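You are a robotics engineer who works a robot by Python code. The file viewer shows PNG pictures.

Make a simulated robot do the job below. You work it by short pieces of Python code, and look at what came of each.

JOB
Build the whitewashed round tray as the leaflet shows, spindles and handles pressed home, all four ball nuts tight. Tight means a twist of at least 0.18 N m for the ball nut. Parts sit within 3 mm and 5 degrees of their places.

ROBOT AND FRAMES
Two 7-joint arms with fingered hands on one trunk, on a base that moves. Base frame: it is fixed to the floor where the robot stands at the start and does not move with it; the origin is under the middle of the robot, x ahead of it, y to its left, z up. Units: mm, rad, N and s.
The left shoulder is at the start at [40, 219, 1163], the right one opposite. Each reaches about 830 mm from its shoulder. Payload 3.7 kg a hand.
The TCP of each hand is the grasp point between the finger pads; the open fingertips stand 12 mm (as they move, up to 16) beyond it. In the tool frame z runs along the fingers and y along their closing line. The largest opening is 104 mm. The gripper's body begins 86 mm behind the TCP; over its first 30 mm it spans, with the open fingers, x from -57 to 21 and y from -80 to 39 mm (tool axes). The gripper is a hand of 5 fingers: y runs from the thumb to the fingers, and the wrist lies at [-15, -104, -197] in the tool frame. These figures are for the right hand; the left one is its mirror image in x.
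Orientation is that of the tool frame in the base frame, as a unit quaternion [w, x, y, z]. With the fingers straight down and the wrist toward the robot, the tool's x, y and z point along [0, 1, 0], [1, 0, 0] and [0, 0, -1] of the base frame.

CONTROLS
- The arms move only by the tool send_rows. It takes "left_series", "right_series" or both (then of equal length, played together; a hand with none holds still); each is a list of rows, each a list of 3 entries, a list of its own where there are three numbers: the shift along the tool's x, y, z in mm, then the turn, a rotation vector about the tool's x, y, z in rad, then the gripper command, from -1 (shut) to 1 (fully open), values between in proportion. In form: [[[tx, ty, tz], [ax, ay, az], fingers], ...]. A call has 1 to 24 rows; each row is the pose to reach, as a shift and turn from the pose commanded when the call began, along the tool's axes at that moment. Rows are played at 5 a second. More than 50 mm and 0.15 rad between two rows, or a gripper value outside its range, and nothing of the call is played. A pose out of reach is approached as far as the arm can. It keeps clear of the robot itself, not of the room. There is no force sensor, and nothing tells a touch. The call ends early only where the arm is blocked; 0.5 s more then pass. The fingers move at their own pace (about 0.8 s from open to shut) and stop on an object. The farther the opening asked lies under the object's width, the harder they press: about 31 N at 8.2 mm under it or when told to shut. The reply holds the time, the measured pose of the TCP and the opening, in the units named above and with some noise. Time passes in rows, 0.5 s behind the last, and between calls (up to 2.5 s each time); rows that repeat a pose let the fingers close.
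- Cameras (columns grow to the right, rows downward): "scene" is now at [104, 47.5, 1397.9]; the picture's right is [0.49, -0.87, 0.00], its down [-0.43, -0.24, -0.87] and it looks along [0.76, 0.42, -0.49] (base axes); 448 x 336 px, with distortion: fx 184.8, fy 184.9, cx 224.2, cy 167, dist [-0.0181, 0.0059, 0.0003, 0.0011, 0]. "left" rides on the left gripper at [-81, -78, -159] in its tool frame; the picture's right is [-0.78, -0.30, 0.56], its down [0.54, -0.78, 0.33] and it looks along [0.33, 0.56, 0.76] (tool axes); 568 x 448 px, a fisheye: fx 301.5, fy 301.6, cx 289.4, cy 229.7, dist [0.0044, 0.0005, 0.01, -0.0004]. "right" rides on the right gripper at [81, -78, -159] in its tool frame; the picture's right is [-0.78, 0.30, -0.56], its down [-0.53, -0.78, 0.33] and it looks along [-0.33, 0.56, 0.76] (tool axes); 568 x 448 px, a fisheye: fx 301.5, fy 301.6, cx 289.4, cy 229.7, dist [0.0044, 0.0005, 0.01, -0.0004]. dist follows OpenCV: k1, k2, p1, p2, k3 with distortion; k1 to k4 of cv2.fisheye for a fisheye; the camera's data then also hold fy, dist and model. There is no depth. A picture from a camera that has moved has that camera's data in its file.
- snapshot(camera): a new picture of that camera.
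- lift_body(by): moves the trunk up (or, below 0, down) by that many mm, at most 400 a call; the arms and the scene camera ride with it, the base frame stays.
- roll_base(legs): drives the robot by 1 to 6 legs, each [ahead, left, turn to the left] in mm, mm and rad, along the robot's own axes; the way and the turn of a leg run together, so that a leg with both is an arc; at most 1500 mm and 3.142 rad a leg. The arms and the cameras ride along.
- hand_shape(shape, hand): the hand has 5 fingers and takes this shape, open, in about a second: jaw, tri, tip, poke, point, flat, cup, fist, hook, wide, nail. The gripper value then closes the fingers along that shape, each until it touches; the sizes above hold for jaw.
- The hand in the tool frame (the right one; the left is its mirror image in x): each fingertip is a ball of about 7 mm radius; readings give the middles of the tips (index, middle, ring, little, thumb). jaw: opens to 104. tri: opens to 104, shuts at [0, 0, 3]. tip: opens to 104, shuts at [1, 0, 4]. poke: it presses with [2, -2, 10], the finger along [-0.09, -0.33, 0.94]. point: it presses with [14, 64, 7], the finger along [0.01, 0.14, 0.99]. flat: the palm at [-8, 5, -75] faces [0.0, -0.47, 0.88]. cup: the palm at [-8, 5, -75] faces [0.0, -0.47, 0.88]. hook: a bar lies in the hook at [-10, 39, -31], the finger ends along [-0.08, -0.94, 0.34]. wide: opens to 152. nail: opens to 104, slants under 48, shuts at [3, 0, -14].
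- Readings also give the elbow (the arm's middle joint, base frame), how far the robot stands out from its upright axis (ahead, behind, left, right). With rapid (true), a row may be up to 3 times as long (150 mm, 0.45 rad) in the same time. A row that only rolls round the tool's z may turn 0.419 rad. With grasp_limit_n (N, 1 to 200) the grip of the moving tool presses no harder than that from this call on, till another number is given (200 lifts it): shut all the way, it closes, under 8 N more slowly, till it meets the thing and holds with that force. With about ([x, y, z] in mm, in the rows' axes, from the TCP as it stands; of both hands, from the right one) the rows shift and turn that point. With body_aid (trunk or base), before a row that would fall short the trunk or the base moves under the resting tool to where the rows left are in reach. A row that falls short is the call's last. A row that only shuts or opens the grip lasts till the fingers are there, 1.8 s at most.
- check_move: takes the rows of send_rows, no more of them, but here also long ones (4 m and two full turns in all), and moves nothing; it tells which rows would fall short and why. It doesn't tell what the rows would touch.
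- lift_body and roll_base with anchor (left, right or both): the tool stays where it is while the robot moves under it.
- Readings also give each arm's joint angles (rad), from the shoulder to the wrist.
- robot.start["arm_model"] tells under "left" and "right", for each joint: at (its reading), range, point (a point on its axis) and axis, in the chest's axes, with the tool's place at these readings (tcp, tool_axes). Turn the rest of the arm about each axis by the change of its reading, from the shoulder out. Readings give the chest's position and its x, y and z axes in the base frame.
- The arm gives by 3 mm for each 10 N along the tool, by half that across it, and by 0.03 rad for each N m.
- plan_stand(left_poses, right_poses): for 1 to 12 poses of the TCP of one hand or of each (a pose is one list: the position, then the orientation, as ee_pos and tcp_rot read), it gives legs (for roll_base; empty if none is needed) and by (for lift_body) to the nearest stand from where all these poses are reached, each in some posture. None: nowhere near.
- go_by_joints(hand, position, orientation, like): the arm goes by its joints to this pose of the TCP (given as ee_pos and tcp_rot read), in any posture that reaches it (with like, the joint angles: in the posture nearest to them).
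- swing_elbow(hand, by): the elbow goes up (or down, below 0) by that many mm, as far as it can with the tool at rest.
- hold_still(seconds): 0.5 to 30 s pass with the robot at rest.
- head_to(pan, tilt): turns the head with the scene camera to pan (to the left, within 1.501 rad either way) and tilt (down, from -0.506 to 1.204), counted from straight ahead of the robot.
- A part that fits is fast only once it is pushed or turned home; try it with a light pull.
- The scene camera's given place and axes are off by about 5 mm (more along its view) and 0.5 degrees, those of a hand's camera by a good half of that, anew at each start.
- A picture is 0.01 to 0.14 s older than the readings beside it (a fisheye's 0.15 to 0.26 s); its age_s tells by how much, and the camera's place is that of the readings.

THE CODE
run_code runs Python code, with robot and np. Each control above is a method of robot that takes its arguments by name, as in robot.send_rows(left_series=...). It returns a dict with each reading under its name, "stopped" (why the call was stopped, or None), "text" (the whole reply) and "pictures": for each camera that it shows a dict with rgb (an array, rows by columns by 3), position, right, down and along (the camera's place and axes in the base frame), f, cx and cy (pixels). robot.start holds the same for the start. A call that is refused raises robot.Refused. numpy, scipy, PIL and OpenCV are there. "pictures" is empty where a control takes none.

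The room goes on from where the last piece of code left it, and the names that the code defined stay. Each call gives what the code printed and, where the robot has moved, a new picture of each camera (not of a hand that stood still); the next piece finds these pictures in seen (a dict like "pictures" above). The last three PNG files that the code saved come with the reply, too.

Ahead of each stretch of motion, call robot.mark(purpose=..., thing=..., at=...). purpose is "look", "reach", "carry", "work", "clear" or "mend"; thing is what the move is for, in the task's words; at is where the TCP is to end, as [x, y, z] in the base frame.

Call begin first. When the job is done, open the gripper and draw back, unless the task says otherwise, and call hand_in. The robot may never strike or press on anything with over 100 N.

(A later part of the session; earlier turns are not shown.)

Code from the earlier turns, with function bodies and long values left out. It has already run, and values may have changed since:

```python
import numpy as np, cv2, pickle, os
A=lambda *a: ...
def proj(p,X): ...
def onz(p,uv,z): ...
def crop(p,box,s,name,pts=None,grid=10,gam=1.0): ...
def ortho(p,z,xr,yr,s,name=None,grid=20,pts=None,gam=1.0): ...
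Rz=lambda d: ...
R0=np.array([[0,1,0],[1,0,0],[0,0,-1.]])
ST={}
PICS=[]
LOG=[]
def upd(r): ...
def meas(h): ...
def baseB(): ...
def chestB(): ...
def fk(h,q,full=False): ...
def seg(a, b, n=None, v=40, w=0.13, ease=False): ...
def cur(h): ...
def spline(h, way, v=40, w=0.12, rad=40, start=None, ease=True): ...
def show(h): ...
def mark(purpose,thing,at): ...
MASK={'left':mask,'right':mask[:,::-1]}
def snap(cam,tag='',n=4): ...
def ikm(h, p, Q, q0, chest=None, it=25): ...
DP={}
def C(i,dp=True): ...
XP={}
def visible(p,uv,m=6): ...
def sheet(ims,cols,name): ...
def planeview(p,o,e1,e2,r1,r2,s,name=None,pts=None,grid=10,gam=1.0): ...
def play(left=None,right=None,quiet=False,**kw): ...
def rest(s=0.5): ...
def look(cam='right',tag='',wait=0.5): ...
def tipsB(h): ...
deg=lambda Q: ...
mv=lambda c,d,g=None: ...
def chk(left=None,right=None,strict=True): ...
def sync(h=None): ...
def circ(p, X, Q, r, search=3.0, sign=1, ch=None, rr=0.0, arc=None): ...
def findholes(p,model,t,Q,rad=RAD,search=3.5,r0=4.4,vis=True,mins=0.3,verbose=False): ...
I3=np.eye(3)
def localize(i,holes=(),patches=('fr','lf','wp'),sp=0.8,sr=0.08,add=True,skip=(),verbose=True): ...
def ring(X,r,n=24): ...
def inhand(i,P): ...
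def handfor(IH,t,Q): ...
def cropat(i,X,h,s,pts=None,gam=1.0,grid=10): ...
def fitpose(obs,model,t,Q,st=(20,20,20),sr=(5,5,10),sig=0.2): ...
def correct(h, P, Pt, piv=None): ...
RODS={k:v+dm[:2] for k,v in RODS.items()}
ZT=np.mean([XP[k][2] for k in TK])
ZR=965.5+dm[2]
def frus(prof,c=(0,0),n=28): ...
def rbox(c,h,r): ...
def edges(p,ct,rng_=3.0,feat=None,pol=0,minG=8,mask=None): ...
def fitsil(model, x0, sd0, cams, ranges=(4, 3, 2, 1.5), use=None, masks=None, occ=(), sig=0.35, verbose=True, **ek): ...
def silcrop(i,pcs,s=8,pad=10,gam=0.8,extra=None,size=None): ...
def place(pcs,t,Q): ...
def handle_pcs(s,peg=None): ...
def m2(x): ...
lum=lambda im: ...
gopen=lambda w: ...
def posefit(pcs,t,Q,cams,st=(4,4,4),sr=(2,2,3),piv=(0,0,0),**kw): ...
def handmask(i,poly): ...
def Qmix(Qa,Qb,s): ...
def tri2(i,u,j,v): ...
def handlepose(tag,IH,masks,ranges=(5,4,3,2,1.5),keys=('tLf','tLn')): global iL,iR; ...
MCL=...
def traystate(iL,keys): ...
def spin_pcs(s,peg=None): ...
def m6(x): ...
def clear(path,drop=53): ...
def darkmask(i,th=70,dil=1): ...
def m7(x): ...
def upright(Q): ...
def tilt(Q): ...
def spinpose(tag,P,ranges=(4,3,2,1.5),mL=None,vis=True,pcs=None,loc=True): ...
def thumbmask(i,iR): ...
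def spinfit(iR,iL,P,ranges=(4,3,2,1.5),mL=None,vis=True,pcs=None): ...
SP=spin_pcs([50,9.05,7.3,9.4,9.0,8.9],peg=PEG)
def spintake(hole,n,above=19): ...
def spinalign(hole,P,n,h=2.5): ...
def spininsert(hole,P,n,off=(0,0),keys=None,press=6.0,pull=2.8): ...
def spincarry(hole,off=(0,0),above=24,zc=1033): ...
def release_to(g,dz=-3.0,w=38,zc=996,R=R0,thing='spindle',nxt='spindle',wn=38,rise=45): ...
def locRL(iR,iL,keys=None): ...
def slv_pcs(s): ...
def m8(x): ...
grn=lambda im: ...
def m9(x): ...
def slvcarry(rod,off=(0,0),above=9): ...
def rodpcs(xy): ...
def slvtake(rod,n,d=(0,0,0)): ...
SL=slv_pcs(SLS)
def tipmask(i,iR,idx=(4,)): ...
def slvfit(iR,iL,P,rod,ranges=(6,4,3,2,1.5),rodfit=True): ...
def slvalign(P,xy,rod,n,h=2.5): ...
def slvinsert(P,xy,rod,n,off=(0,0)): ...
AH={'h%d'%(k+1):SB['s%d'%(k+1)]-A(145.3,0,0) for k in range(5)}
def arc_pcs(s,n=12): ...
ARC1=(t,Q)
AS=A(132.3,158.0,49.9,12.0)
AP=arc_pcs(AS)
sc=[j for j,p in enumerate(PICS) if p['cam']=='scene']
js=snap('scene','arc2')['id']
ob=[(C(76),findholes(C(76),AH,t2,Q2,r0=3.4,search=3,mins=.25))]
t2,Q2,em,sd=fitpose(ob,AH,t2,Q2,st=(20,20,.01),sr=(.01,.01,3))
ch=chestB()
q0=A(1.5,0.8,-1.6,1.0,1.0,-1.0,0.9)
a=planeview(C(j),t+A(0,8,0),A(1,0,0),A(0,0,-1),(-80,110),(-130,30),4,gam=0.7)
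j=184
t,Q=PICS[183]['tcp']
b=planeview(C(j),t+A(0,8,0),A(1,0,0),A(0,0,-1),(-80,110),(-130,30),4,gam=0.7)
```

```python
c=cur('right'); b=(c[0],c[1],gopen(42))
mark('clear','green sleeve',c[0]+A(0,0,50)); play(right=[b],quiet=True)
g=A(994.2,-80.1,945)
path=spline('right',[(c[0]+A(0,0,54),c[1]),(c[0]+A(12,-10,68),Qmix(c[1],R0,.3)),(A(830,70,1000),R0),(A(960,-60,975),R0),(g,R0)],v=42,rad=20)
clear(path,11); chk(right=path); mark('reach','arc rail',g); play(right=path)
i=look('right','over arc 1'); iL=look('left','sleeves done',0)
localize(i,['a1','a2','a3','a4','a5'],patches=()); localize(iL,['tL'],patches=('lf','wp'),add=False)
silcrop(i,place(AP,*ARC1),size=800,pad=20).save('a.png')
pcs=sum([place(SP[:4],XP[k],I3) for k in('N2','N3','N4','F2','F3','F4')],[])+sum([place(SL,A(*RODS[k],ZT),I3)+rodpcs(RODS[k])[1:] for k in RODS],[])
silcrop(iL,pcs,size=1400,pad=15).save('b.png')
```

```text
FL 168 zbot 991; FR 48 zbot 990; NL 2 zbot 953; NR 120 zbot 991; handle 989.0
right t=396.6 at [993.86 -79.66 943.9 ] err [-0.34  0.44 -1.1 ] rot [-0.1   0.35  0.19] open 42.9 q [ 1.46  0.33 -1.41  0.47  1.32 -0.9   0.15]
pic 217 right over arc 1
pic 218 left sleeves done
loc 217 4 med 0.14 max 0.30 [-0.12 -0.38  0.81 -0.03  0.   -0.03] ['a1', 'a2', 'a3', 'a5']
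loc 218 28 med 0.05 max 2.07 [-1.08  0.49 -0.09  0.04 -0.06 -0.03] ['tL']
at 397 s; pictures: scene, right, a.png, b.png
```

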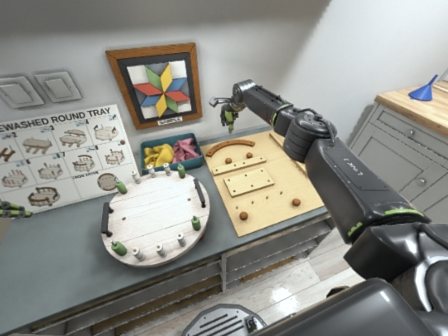

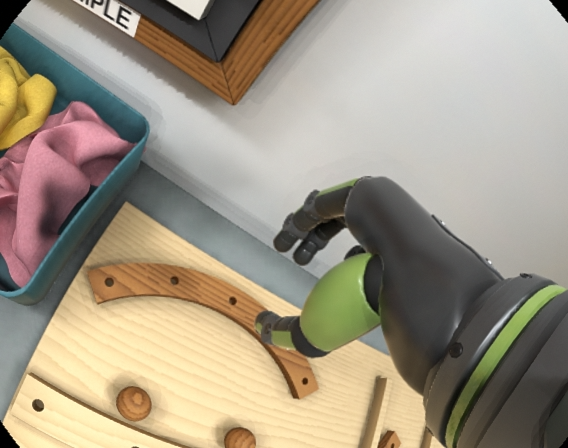

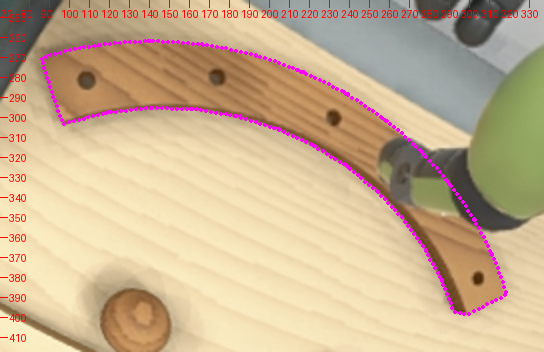

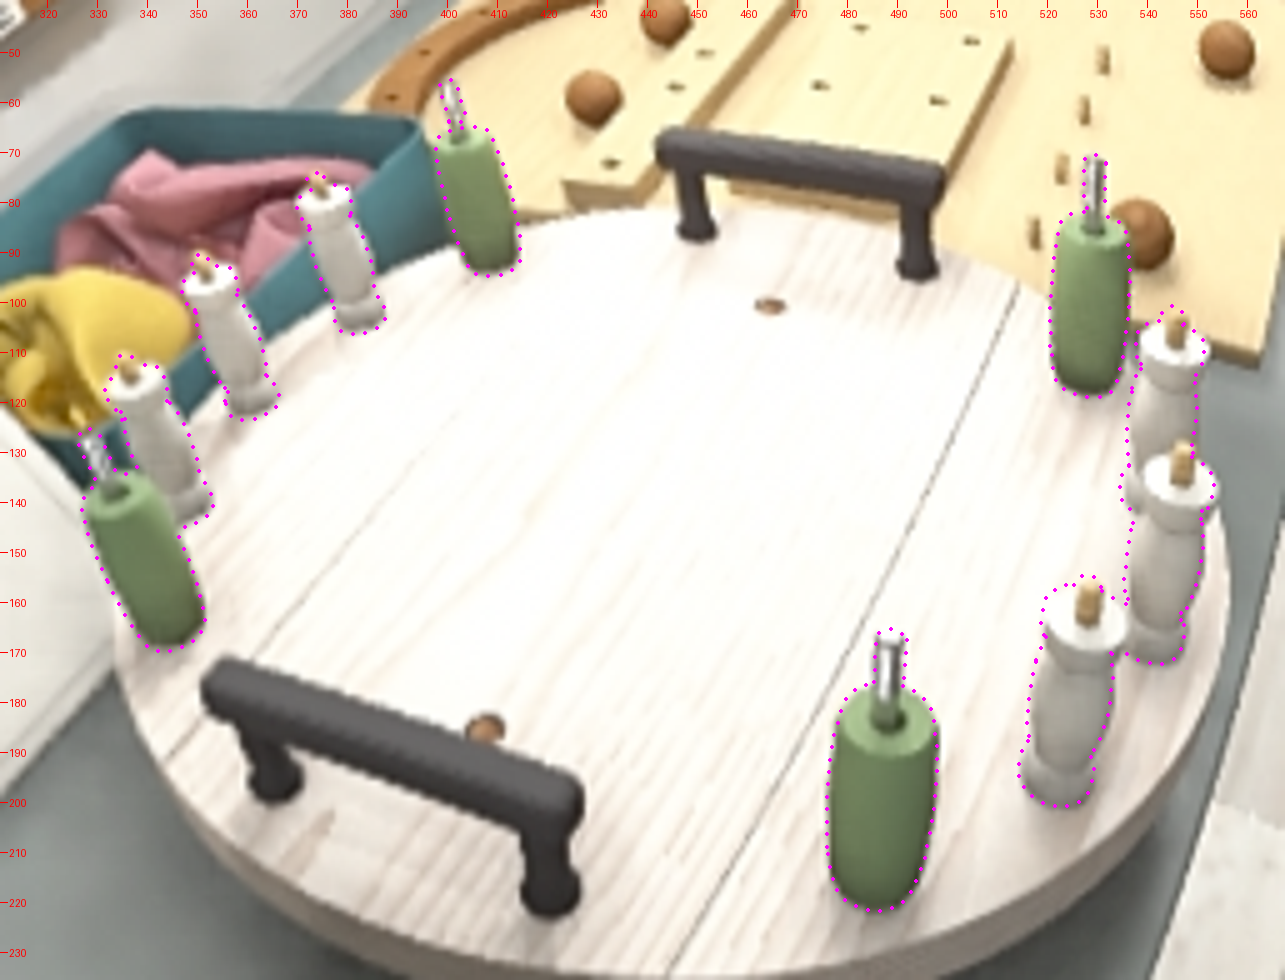

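```python
x,sd=fitsil(lambda x:place(arc_pcs(np.r_[x[:2],49.9,x[2]]),*ARC1),[132.3,158,12],[1,1,2],[C(j) for j in (143,153,217)],ranges=(3,2,1.5),masks=[MASK['right']]*2+[tipmask(217,217,(4,))],feat=lambda im:np.sqrt(im[...,1]*255),pol=1,minG=4)
mark('reach','arc rail',A(994.2,-80.1,870))
r=upd(robot.lift_body(by=-75.0,anchor='left')); print(r['stopped']); rest(); sync()
i=look('right','at arc 1',0); localize(i,['a1','a2','a3','a4','a5'],patches=()); print(tipsB('right')[[0,1,4]],chestB()[0])
silcrop(i,place(AP,*ARC1),size=900,pad=20).save('a.png')
```

```text
fit [132.1  157.92  11.31] sd [0.06 0.05 0.07] n [315, 329, 362] med 0.12
None
sync left [ 660.92  553.94 1019.34] d [0. 0. 0.] [0. 0. 0.] meas-cmd [-0.02  1.08 -0.74] [-0.09  0.04  0.02]
sync right [993.5  -79.15 868.46] d [ -0.7    0.95 -76.54] [-0.02 -0.01  0.02] meas-cmd [ 0.75 -1.2   1.14] [-0.11  0.2   0.17]
pic 219 right at arc 1
no features
[[1023.3   -71.76  865.38]
 [1022.56  -89.46  865.73]
 [ 965.84  -81.04  866.4 ]] [ 254.02  193.52 1109.3 ]
at 399 s; pictures: scene, right, a.png
```

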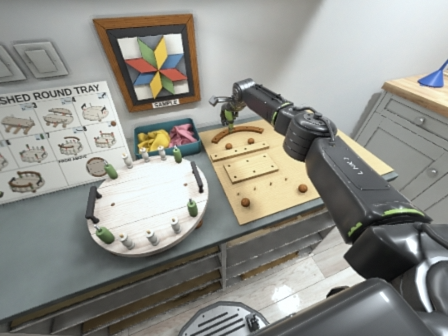

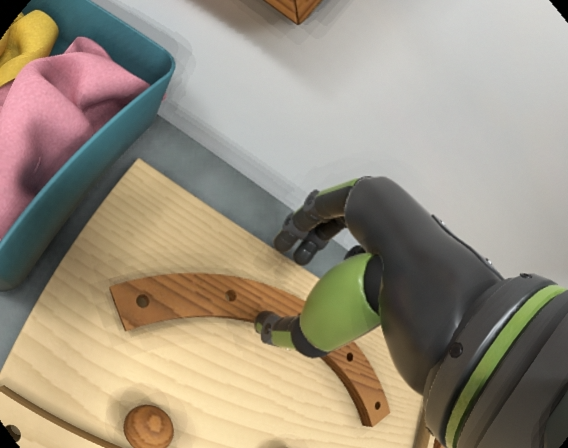

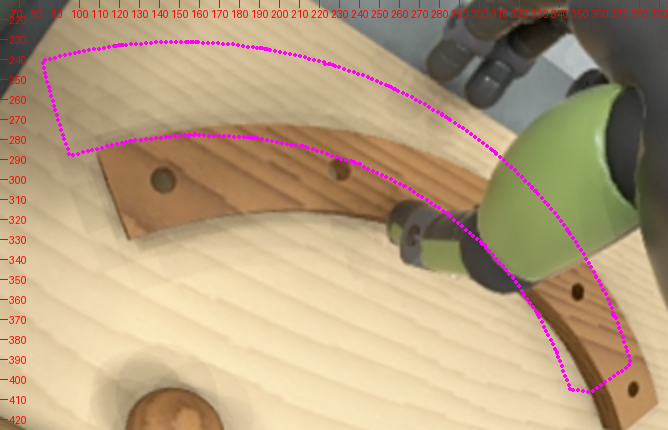

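```python
print('mat corner',onz(C(217),A(128,203),848.3),onz(C(219),A(138,159),848.3))
print('ball',onz(C(217),A(134,404),860.4),onz(C(219),A(148,428),860.4))
print('holes',onz(C(219),np.array([(141,301),(231,296),(350,356),(378,406)],float),860.3))
print(LOG[-8]['text'][:1500] if 'text' in LOG[-8] else '')
print(r['text'])
js=snap('scene')['id']
sheet([ortho(C(j),860.3,(860,1060),(-220,60),2.6) for j in (217,219)],2,'a.png')
```

```text
mat corner [1024.77   45.23  848.3 ] [1023.04   46.8   848.3 ]
ball [877.25 -39.05 860.4 ] [877.62 -38.28 860.4 ]
holes [[ 940.68   -5.78  860.3 ]
 [ 970.88  -52.9   860.3 ]
 [ 971.6  -160.73  860.3 ]
 [ 940.4  -207.78  860.3 ]]
clock: 392.7
left_ee_pos: [418.2, 754.0, 1019.3]
left_tcp_rot: [0.134, 0.757, 0.64, -0.024]
left_opening: 100.3
left_shape: jaw
left_fingertips: [[-6.6, 57.8, 3.1], [11.1, 58.7, 3.6], [27.8, 59.8, 0.2], [42.7, 56.4, -19.5], [0.2, -59.2, 2.3]]
left_joint angles: [-0.747, 1.431, 0.836, 1.946, 1.93, -0.946, -0.304]
left_elbow: [5.2, 777.7, 1156.0]
right_ee_pos: [440.0, 557.1, 934.3]
right_tcp_rot: [0.008, 0.566, 0.824, 0.01]
right_opening: 43.1
right_shape: tri
right_fingertips: [[8.5, 29.1, 4.1], [-9.2, 28.3, 3.8], [-25.3, -7.0, -56.8], [-35.7, -9.1, -63.3], [-0.6, -28.4, 3.3]]
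right_joint angles: [1.438, -0.241, -1.667, 1.714, 0.806, -1.772, 1.909]
right_elbow: [529.9, 273.5, 1145.5]
right joints allow a turn about the tool's z of: [0.524, -3.142]
trunk travel left (down, up): [-423.0, 48.0]
robot x, y, heading: [166.8, 270.4, 0.364]
stands out: [488.0, 327.0, 601.0, 281.0]
chest position: [165.8, 274.0, 1187.7]
chest axes: [[0.9353, 0.354, -0.0013], [-0.354, 0.9353, -0.0029], [0.0002, 0.0032, 1.0]]
head pan, tilt: [-0.351, 0.799]
clock: 398.9
left_ee_pos: [418.1, 755.1, 1019.0]
left_tcp_rot: [0.134, 0.757, 0.64, -0.024]
left_opening: 100.3
left_shape: jaw
left_fingertips: [[-6.6, 57.8, 3.1], [11.1, 58.7, 3.6], [27.8, 59.8, 0.2], [42.7, 56.4, -19.5], [0.2, -59.2, 2.3]]
left_joint angles: [-0.698, 1.494, 1.021, 1.904, 1.991, -1.131, -0.201]
left_elbow: [15.4, 788.3, 1094.3]
right_ee_pos: [957.2, 281.2, 869.7]
right_tcp_rot: [0.0, 0.565, 0.825, -0.002]
right_opening: 43.7
right_shape: tri
right_fingertips: [[8.5, 29.1, 4.1], [-9.2, 28.3, 3.8], [-24.9, -6.7, -54.4], [-36.4, -8.9, -61.9], [-0.6, -28.4, 3.3]]
right_joint angles: [1.477, 0.333, -1.445, 0.469, 1.349, -0.895, 0.161]
right_elbow: [598.8, 107.5, 1083.2]
trunk travel left (down, up): [-348.0, 123.0]
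robot x, y, heading: [166.9, 270.4, 0.364]
stands out: [807.0, 376.0, 598.0, 361.0]
chest position: [167.9, 271.7, 1109.3]
chest axes: [[0.9353, 0.354, -0.0016], [-0.354, 0.9353, -0.0013], [0.0011, 0.0018, 1.0]]
head pan, tilt: [-0.351, 0.799]
at 399 s; pictures: a.png
```

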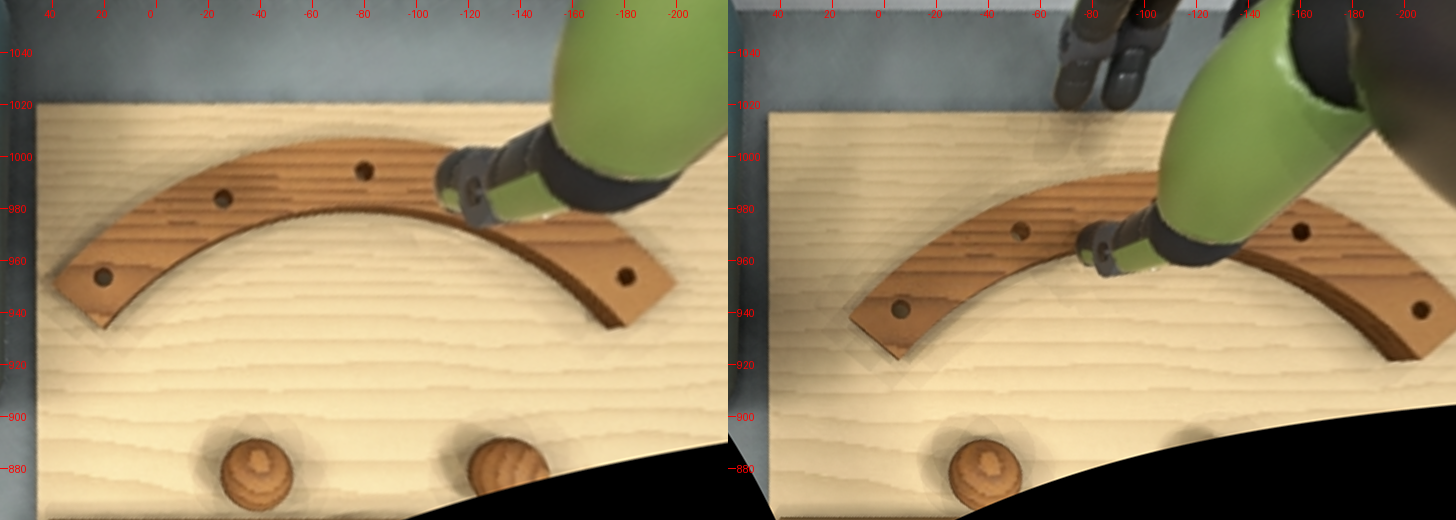

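```python
AS=A(132.2,158.0,49.9,11.8); AP=arc_pcs(AS)
t1=A(981.7,-106.8,860.3)
ob=[(C(219),findholes(C(219),AH,t1,I3,r0=3.4,search=3,mins=.25,vis=False))]; ob[0][1].pop('h3',None); print(ob[0][1].keys())
t1,Q1,em,sd=fitpose(ob,AH,t1,I3,st=(20,20,.3),sr=(.01,.01,3)); print(t1,deg(Q1),em); ARC1=(t1,Q1)
c=cur('right'); e=meas('right')[0]-c[0]
g=A(t1[0]-0.6,t1[1]+0.4,859.0); Qg=Q1@R0
path=[mv(c,(-3,-3,4)),(A(g[0]+2,g[1]+10,873),Qg,c[2]),(A(g[0],g[1],870),Qg,c[2]),(A(g[0],g[1],864),Qg,c[2]),(g,Qg,c[2])]
chk(right=path); mark('reach','arc rail',g); play(right=path)
i=look('right','at arc 1'); print(tipsB('right')[[0,1,4]])
silcrop(i,place(AP,*ARC1),size=900,pad=20).save('a.png')
```

```text
dict_keys(['h1', 'h2', 'h4', 'h5'])
[ 981.94 -107.11  859.15] [ 0.   -0.   -0.06] 0.4085693614560511
right t=400.9 at [ 981.75 -108.43  862.  ] err [ 0.41 -1.72  3.  ] rot [-0.13  0.19  0.25] open 43.0 q [ 1.45  0.43 -1.43  0.58  1.33 -0.89  0.17]
pic 221 right at arc 1
[[1010.9   -98.94  856.88]
 [1010.66 -115.64  857.82]
 [ 953.64 -108.92  858.5 ]]
at 401 s; pictures: scene, right, a.png
```

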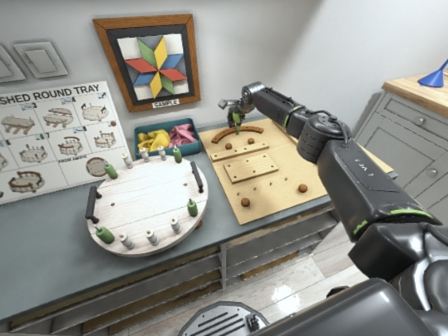

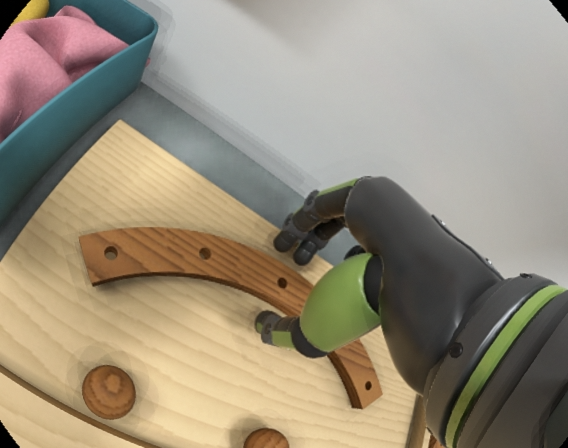

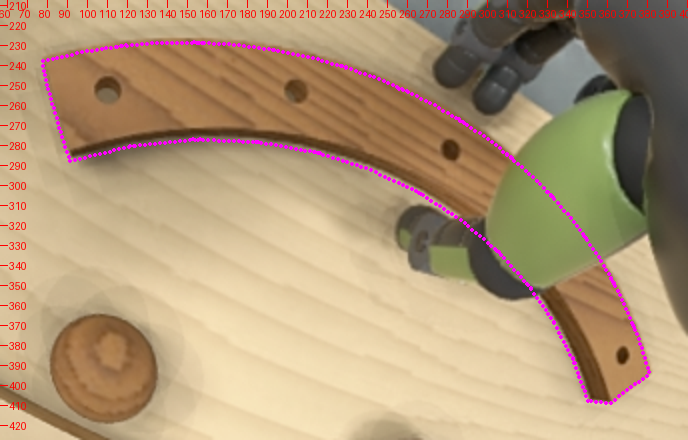

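```python
ob=[(C(i),findholes(C(i),AH,ARC1[0],ARC1[1],r0=3.4,search=3,mins=.25,vis=False))]; ob[0][1].pop('h4',None); print(ob[0][1].keys())
t1,Q1,em,sd=fitpose(ob,AH,ARC1[0],ARC1[1],st=(20,20,10),sr=(.2,.2,3)); print(t1,deg(Q1),em,sd)
print([round(circ(C(i),t1+Q1@AH[k],I3,3.5,2,rr=2)['r'],2) for k in ('h1','h2','h3','h5')])
print([(snap('right',n=1)['tcp'][0]) for k in range(3)], ST['chest position'], ST['trunk travel left (down, up)'])
print(fk('right',A(ST['right_joint angles']))[0]@chestB()[1].T+chestB()[0])
crop(PICS[i],(230,200,360,350),7,'a.png',gam=0.8,pts=proj(C(i),np.r_[ring(tipsB('right')[0]*A(1,1,0)+A(0,0,t1[2]-12),2,8),ring(tipsB('right')[1]*A(1,1,0)+A(0,0,t1[2]-12),2,8),ring(tipsB('right')[4]*A(1,1,0)+A(0,0,t1[2]-12),2,8),tipsB('right')[[0,1,4]]]))
```

```text
dict_keys(['h1', 'h2', 'h3', 'h5'])
[ 982.49 -107.11  860.26] [-0.03 -0.05 -0.18] 0.24555481052932182 [0.12 0.09 0.24 0.14 0.19 0.08]
[np.float64(3.74), np.float64(3.6), np.float64(3.48), np.float64(3.36)]
[array([ 982.04, -108.22,  861.7 ]), array([ 982.04, -108.22,  861.7 ]), array([ 982.04, -108.22,  861.7 ])] [167.8, 271.4, 1109.3] [-348.0, 123.0]
[ 980.82 -108.61  862.32]
at 401 s; pictures: a.png
```

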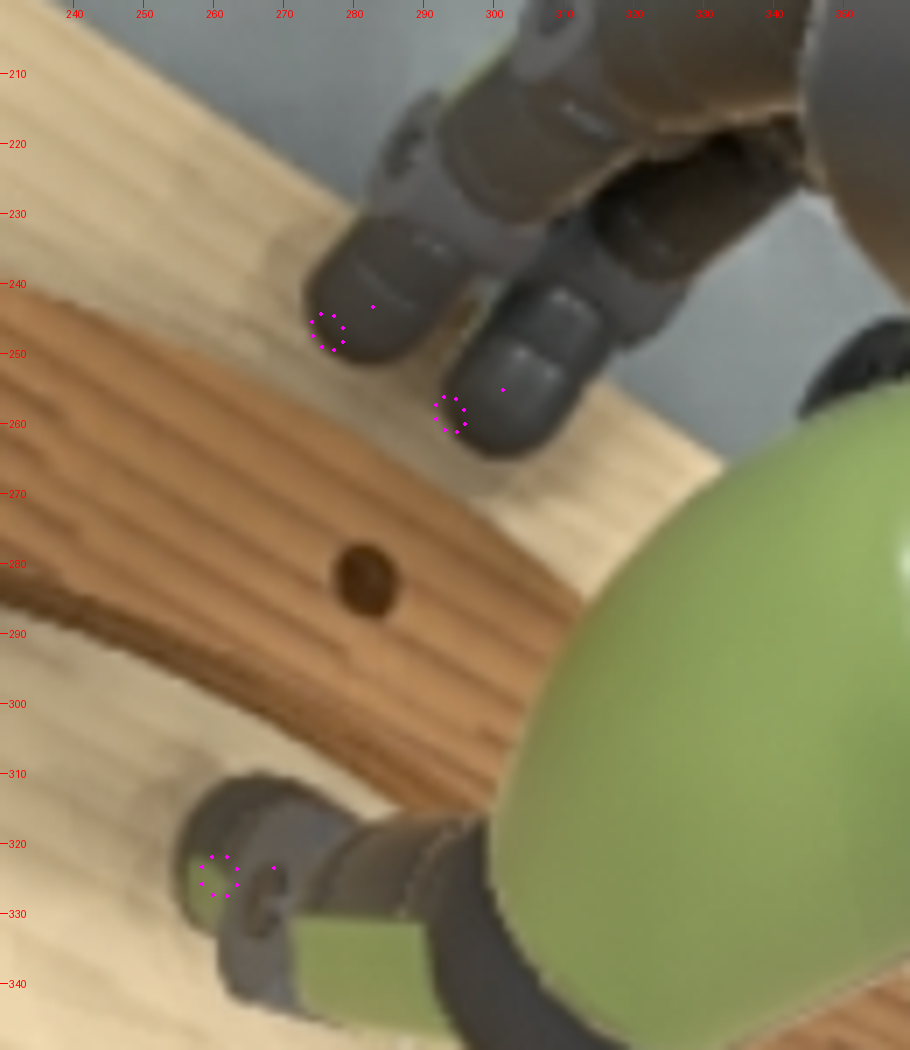

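```python
c=cur('right'); play(right=[mv(c,(0.5,1.0,-2.2))]); rest(); show('right'); print(ST['right_fingertips'],tipsB('right')[[0,1,4]])
```

```text
right t=402.1 at [ 983.14 -107.89  861.7 ] err [ 1.3  -2.18  4.9 ] rot [-0.06 -0.32  0.25] open 42.3 q [ 1.45  0.44 -1.43  0.59  1.33 -0.88  0.18]
right t=402.6 at [ 981.3  -107.93  860.6 ] err [-0.54 -2.23  3.8 ] rot [ 0.06 -0.09  0.09] open 41.3 q [ 1.45  0.43 -1.43  0.58  1.33 -0.88  0.18]
[[8.4, 27.8, 4.4], [-7.5, 28.6, 3.8], [-24.9, -6.7, -54.4], [-36.4, -8.9, -61.9], [0.0, -27.8, 2.8]] [[1009.1   -99.51  856.26]
 [1009.91 -115.42  856.84]
 [ 953.5  -107.95  857.75]]
at 403 s; pictures: scene
```

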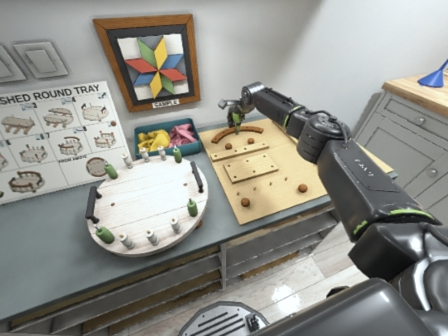

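```python
c=mv(cur('right'),(0,0,2.8)); mark('reach','arc rail',c[0])
play(right=[c,(c[0],c[1],-1.0)],grasp_limit_n=14); rest(); print(ST['right_fingertips'],ST['right_opening'])
i0=look('right','arc 1 gripped',0)
c=cur('right'); mark('carry','arc rail',c[0]+A(-6,0,22)); play(right=[mv(c,(0,0,5)),mv(c,(-2,0,13)),mv(c,(-6,0,22))])
i=look('right','arc 1 lifted'); print(ST['right_fingertips'],ST['right_opening'])
def arcpose1(i,t,Q,skip=('h4',),st=(20,20,10),sr=(4,4,4),search=3):
    for rep in range(2):
        d=findholes(C(i),AH,t,Q,r0=3.55,search=search,mins=.25,vis=False)
        for k in skip: d.pop(k,None)
        t,Q,em,sd=fitpose([(C(i),d)],AH,t,Q,st=st,sr=sr)
    print(list(d),t,deg(Q),'em %.2f'%em,sd); return t,Q
Pa=arcpose1(i0,t1,Q1); IH=inhand(i0,Pa); t,Q=PICS[i]['tcp']; Pb=arcpose1(i,t+Q@IH[0],Q@IH[1]); print(IH[0],inhand(i,Pb)[0])
silcrop(i,place(AP,*Pb),size=900,pad=20).save('a.png')
```

```text
right t=403.6 at [ 981.25 -107.49  861.3 ] err [-0.59 -1.78  1.7 ] rot [-0.1   0.35  0.41] open 25.5 q [ 1.45  0.44 -1.43  0.59  1.33 -0.89  0.18]
[[8.8, 15.3, 4.4], [-8.4, 16.5, 4.1], [-24.8, -6.2, -57.6], [-36.6, -7.7, -62.8], [-1.2, -19.9, 3.3]] 20.1
pic 225 right arc 1 gripped
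right t=405.3 at [ 976.33 -107.21  880.5 ] err [ 0.49 -1.5  -1.1 ] rot [-0.13  0.19  0.41] open 18.8 q [ 1.48  0.48 -1.43  0.69  1.3  -0.94  0.24]
pic 226 right arc 1 lifted
[[8.4, 16.3, 4.1], [-8.3, 15.7, 3.7], [-24.6, -4.9, -65.0], [-36.8, -4.6, -70.3], [-0.6, -19.0, 2.8]] 18.7
['h1', 'h2', 'h3', 'h5'] [ 979.64 -107.06  860.24] [-0.23 -0.69  0.13] em 0.44 [0.12 0.09 0.31 0.32 0.79 0.1 ]
['h1', 'h2', 'h3', 'h5'] [ 975.16 -106.85  881.77] [-0.78 -0.8  -0.01] em 0.30 [0.12 0.09 0.33 0.32 0.78 0.1 ]
[ 0.31 -2.09  0.77] [ 0.34 -0.85 -1.17]
at 406 s; pictures: scene, right, a.png
```

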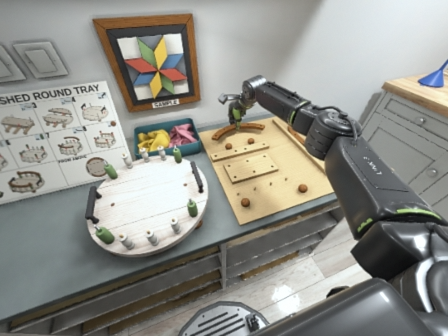

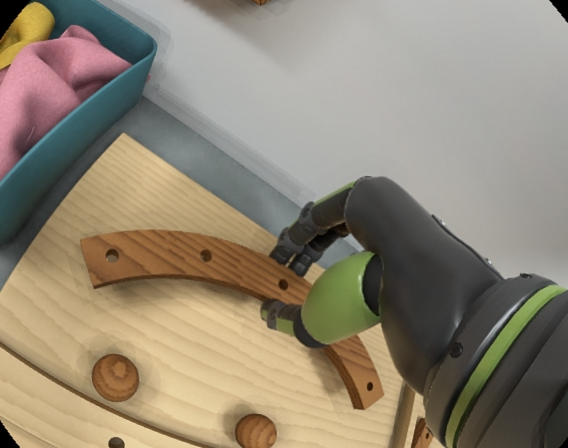

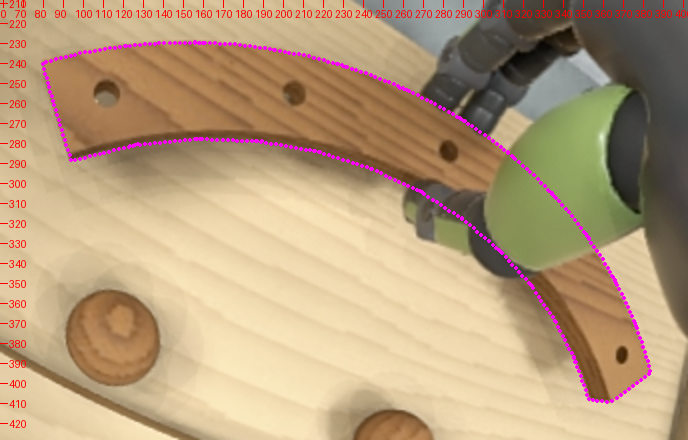

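```python
IH1=inhand(i,Pb); IH1=(IH1[0]*0.6+IH[0]*0.4,IH1[1])
mark('carry','arc rail',cur('right')[0]+A(0,0,75))
r=upd(robot.lift_body(by=75.0,anchor='left')); print(r['stopped']); sync()
tg=handfor(IH1,A(863.9,262.1,ZR+12+9),I3); c=cur('right')
path=spline('right',[(c[0]+A(-25,25,40),c[1]),(A(885,150,tg[0][2]+16),tg[1]),(tg[0]+A(2,-18,12),tg[1]),(tg[0],tg[1])],v=36,rad=22)
chk(right=path); mark('carry','arc rail',tg[0]); play(right=path)
iR=look('right','arc 1 over'); iL=look('left','',0); print(ST['right_fingertips'],ST['right_opening'])
TKL=['tL']; locRL(iR,iL)
t,Q=PICS[iR]['tcp']; P=(t+DP[iR][:3]+Q@IH1[0],Q@IH1[1]); print(P[0],deg(P[1]))
sheet([silcrop(j,place(AP,*P)+rodpcs(RODS['FL'])[1:]+rodpcs(RODS['FR'])[1:],size=850,pad=20) for j in (iR,iL)],2,'a.png')
```

```text
None
sync left [ 660.92  553.94 1019.34] d [0. 0. 0.] [0. 0. 0.] meas-cmd [ 0.55 -1.6  -0.34] [-0.08  0.05  0.11]
sync right [ 975.52 -106.35  956.71] d [-0.32 -0.65 75.11] [-0.02  0.01 -0.02] meas-cmd [-0.16 -0.59 -0.01] [-0.11  0.18  0.43]
right t=410.8 at [865.87 261.36 987.3 ] err [ 0.63 -0.43  0.51] rot [0.   0.29 0.24] open 19.0 q [ 1.54 -0.   -1.53  1.08  0.97 -1.29  1.15]
pic 227 right arc 1 over
pic 228 left 
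[[8.4, 16.3, 4.1], [-9.0, 15.8, 3.8], [-25.6, -4.1, -66.6], [-36.8, -4.6, -70.3], [-0.6, -19.0, 2.8]] 19.0
loc 227 8 med 0.19 max 0.66 [-0.21  0.98 -0.21  0.03  0.01 -0.04] ['tL']
loc 228 27 med 0.04 max 2.12 [-0.95  0.69 -0.24  0.04 -0.04 -0.05] ['tL']
[864.39 262.83 987.01] [0.   0.29 0.24]
at 411 s; pictures: scene, right, a.png
```

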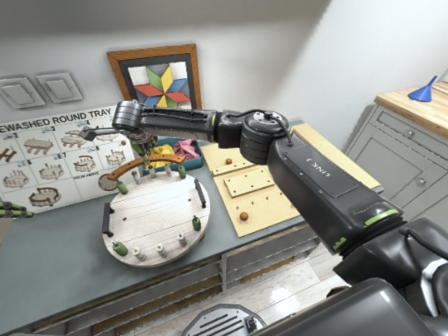

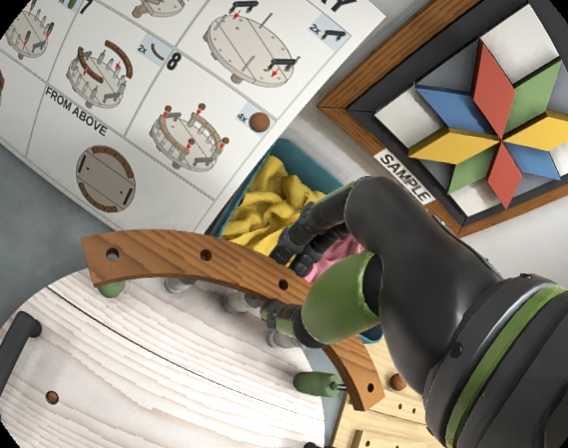

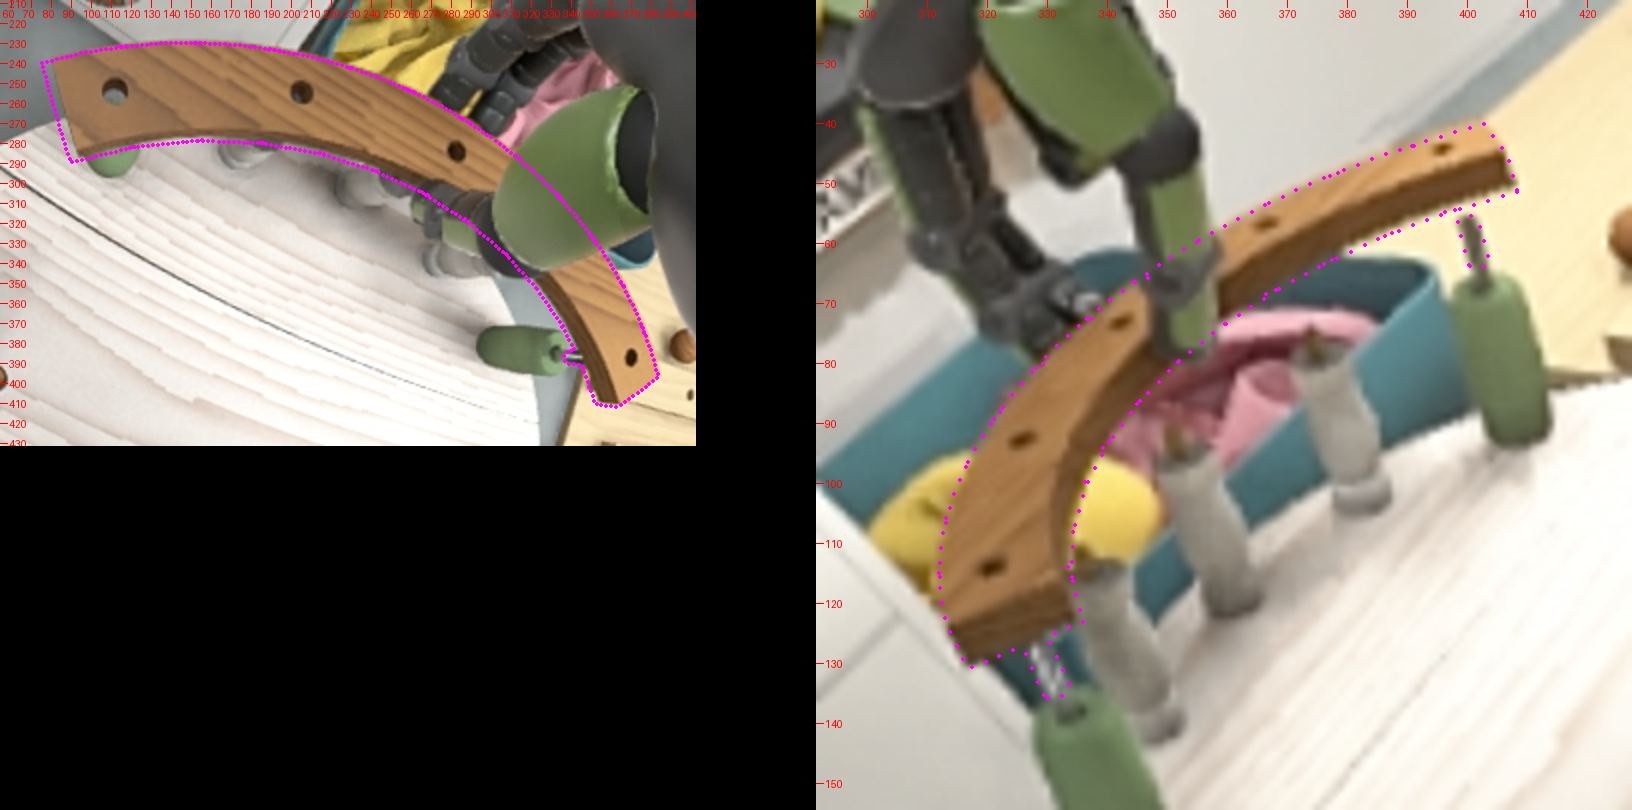

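```python
def arcfit(iR,iL,P,skipR=('h4',),skipL=(),search=3,vis=True,rods=('FL','FR')):
    t,Q=P
    for rep in range(2):
        dR=findholes(C(iR),AH,t,Q,r0=3.55,search=search,mins=.25,vis=False); dL=findholes(C(iL),AH,t,Q,r0=3.3,search=search,mins=.2,vis=False)
        for k in skipR: dR.pop(k,None)
        for k in skipL: dL.pop(k,None)
        t,Q,em,sd=fitpose([(C(iR),dR),(C(iL),dL)],AH,t,Q,st=(5,5,5),sr=(3,3,3))
    print(list(dR),list(dL),'pose',t,deg(Q),'em %.2f'%em,'sd',sd)
    t2,Q2=posefit(AP,t,Q,[C(iR),C(iL)],st=(2,2,2),sr=(1.5,1.5,1.5),masks=[tipmask(iR,iR,(4,))|MCL,tipmask(iL,iR,(4,0))],ranges=(2,1.5),minG=5,verbose=False); print('outline',t2,deg(Q2))
    for k,r in zip(('h1','h5'),rods):
        b=t+Q@(AH[k]+A(0,0,-AS[3])); b2=t2+Q2@(AH[k]+A(0,0,-AS[3])); print(r,'err',b-A(*RODS[r],ZR),'outline',b2-A(*RODS[r],ZR))
    if vis:
        ex=lambda j:proj(C(j),np.concatenate([ring(t+Q@AH[k],3.5,10) for k in AH]))
        sheet([silcrop(j,place(AP,t,Q)+sum([rodpcs(RODS[r])[1:] for r in rods],[]),size=880,pad=12,extra=ex(j)) for j in (iR,iL)],2,'a.png')
    return t,Q
def rodtop(r): return [frus([(3,952),(3,ZR-1),(2,ZR)],r,n=14),frus([(2.6,945.5),(2.6,952)],r,n=14)]
for r,js in (('FL',(191,192,218,228,194,198)),('FR',(198,199,218,227,228,205)),('NL',(214,215,218,228,227)),('NR',(205,206,218,228,208))):
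    js=[j for j in js if visible(C(j),proj(C(j),A(*RODS[r],958)),6) or PICS[j]['cam']=='right' and PICS[j]['tag'].endswith('down') and np.linalg.norm(PICS[j]['tcp'][0][:2]-RODS[r])<10]
    x,sd=fitsil(lambda x:place(rodtop(x[:2]),A(0,0,x[2]),I3)[:1],np.r_[RODS[r],0],[1.5,1.5,1],[C(j) for j in js],ranges=(2,1.5),minG=4,verbose=False,occ=[frus([(3.5,944),(3.5,952.5)],RODS[r],n=14)]); print(r,js,x,sd)
RODS.update(FL=A(823.4,362.75),FR=A(823.2,161.4))
P=arcfit(iR,iL,P)
```

```text
FL [191, 192, 218, 228, 194, 198] [823.19 362.39   0.32] [0.09 0.11 0.2 ]
FR [198, 199, 218, 227, 228, 205] [823.39 161.26   0.06] [0.22 0.22 0.32]
NL [214, 215, 218, 228] [614.61 362.49   0.35] [0.16 0.26 0.39]
NR [205, 206, 218, 228] [614.15 162.2    0.16] [0.18 0.26 0.32]
['h1', 'h2', 'h3', 'h5'] ['h1', 'h2', 'h3', 'h4', 'h5'] pose [866.04 261.45 985.92] [-0.48  0.62 -0.16] em 0.46 sd [0.11 0.11 0.29 0.11 0.45 0.07]
outline [866.31 261.79 985.95] [-0.7   0.67 -0.2 ]
FL err [ 2.19 -0.49  7.51] outline [ 2.51 -0.17  7.18]
FR err [ 1.85 -0.73  9.2 ] outline [ 2.03 -0.41  9.65]
at 411 s; pictures: a.png
```

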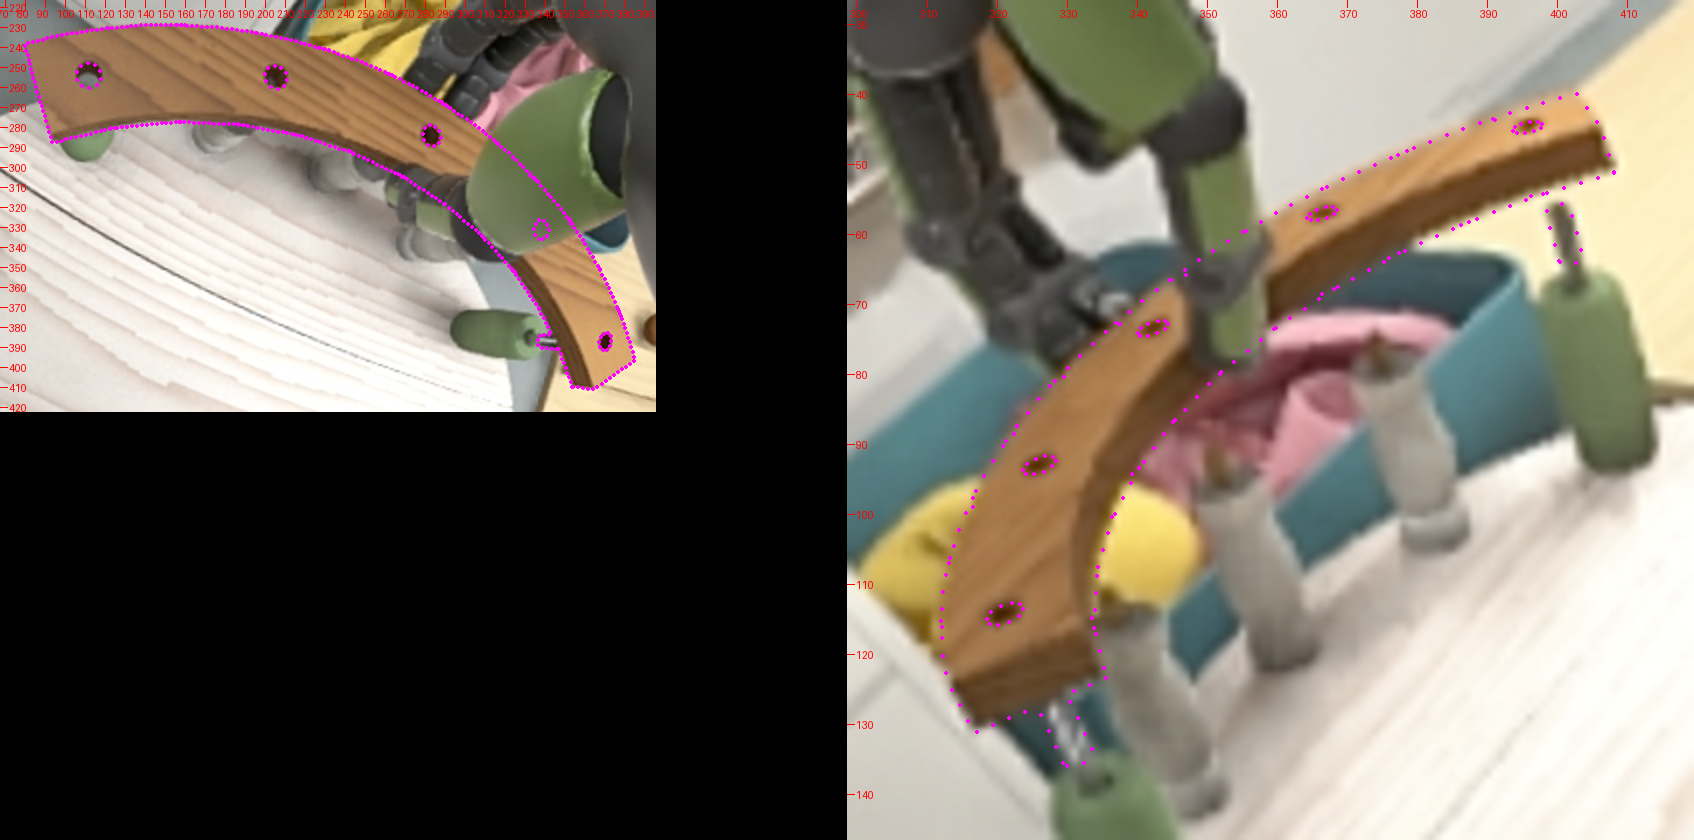

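```python
RODS.update(FL=A(823.3,362.55),FR=A(823.3,161.3),NL=A(614.4,363.0),NR=A(614.05,162.0))
def arctarget(rods,h):
    a,b=RODS[rods[0]],RODS[rods[1]]; y=np.r_[a-b,0]; y/=np.linalg.norm(y); Q=np.stack([np.cross(y,A(0,0,1)),y,A(0,0,1)],1)
    return np.r_[(a+b)/2,ZR+AS[3]+h]-Q@A(AH['h1'][0],0,0),Q
Pt=arctarget(('FL','FR'),2.2); P=(P[0]+A(.1,.15,0),P[1]); tg=correct('right',P,Pt)
mark('carry','arc rail',tg[0]); play(right=seg(cur('right'),tg,2))
iR=look('right','arc 1 at rods'); iL=look('left','',0); locRL(iR,iL); P=arcfit(iR,iL,Pt)
def endviews(iR,iL,P,rods,name='b.png'):
    ims=[]
    for j in (iR,iL):
        for k,r in zip(('h1','h5'),rods):
            X=P[0]+P[1]@AH[k]; ims.append(cropat(j,X+A(0,0,-12),(26,20),11,gam=0.75,pts=proj(C(j),np.r_[ring(A(*RODS[r],ZR),2.0,8),ring(A(*RODS[r],ZR-10),3.0,10)])))
    sheet(ims,2,name)
endviews(iR,iL,P,('FL','FR'))
```

```text
right t=411.9 at [863.02 262.02 981.1 ] err [ 0.03 -0.07  0.03] rot [-0.18  0.28  0.08] open 19.0 q [ 1.53  0.01 -1.54  1.11  0.95 -1.29  1.18]
pic 229 right arc 1 at rods
pic 230 left 
loc 229 8 med 0.18 max 0.52 [ 0.35 -0.01 -0.2  -0.   -0.02 -0.01] ['tL']
loc 230 27 med 0.05 max 2.13 [-0.91  1.04 -0.3   0.   -0.02 -0.03] ['tL']
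['h1', 'h2', 'h3', 'h5'] ['h1', 'h2', 'h3', 'h4', 'h5'] pose [862.23 262.38 980.19] [-0.17  0.31 -0.19] em 0.37 sd [0.11 0.11 0.27 0.12 0.45 0.06]
outline [862.55 262.75 980.2 ] [-0.56  0.09 -0.24]
FL err [-1.4   0.72  2.1 ] outline [-0.95  1.06  1.28]
FR err [-2.06  0.38  2.71] outline [-1.8   0.72  3.23]
at 412 s; pictures: scene, right, a.png, b.png
```

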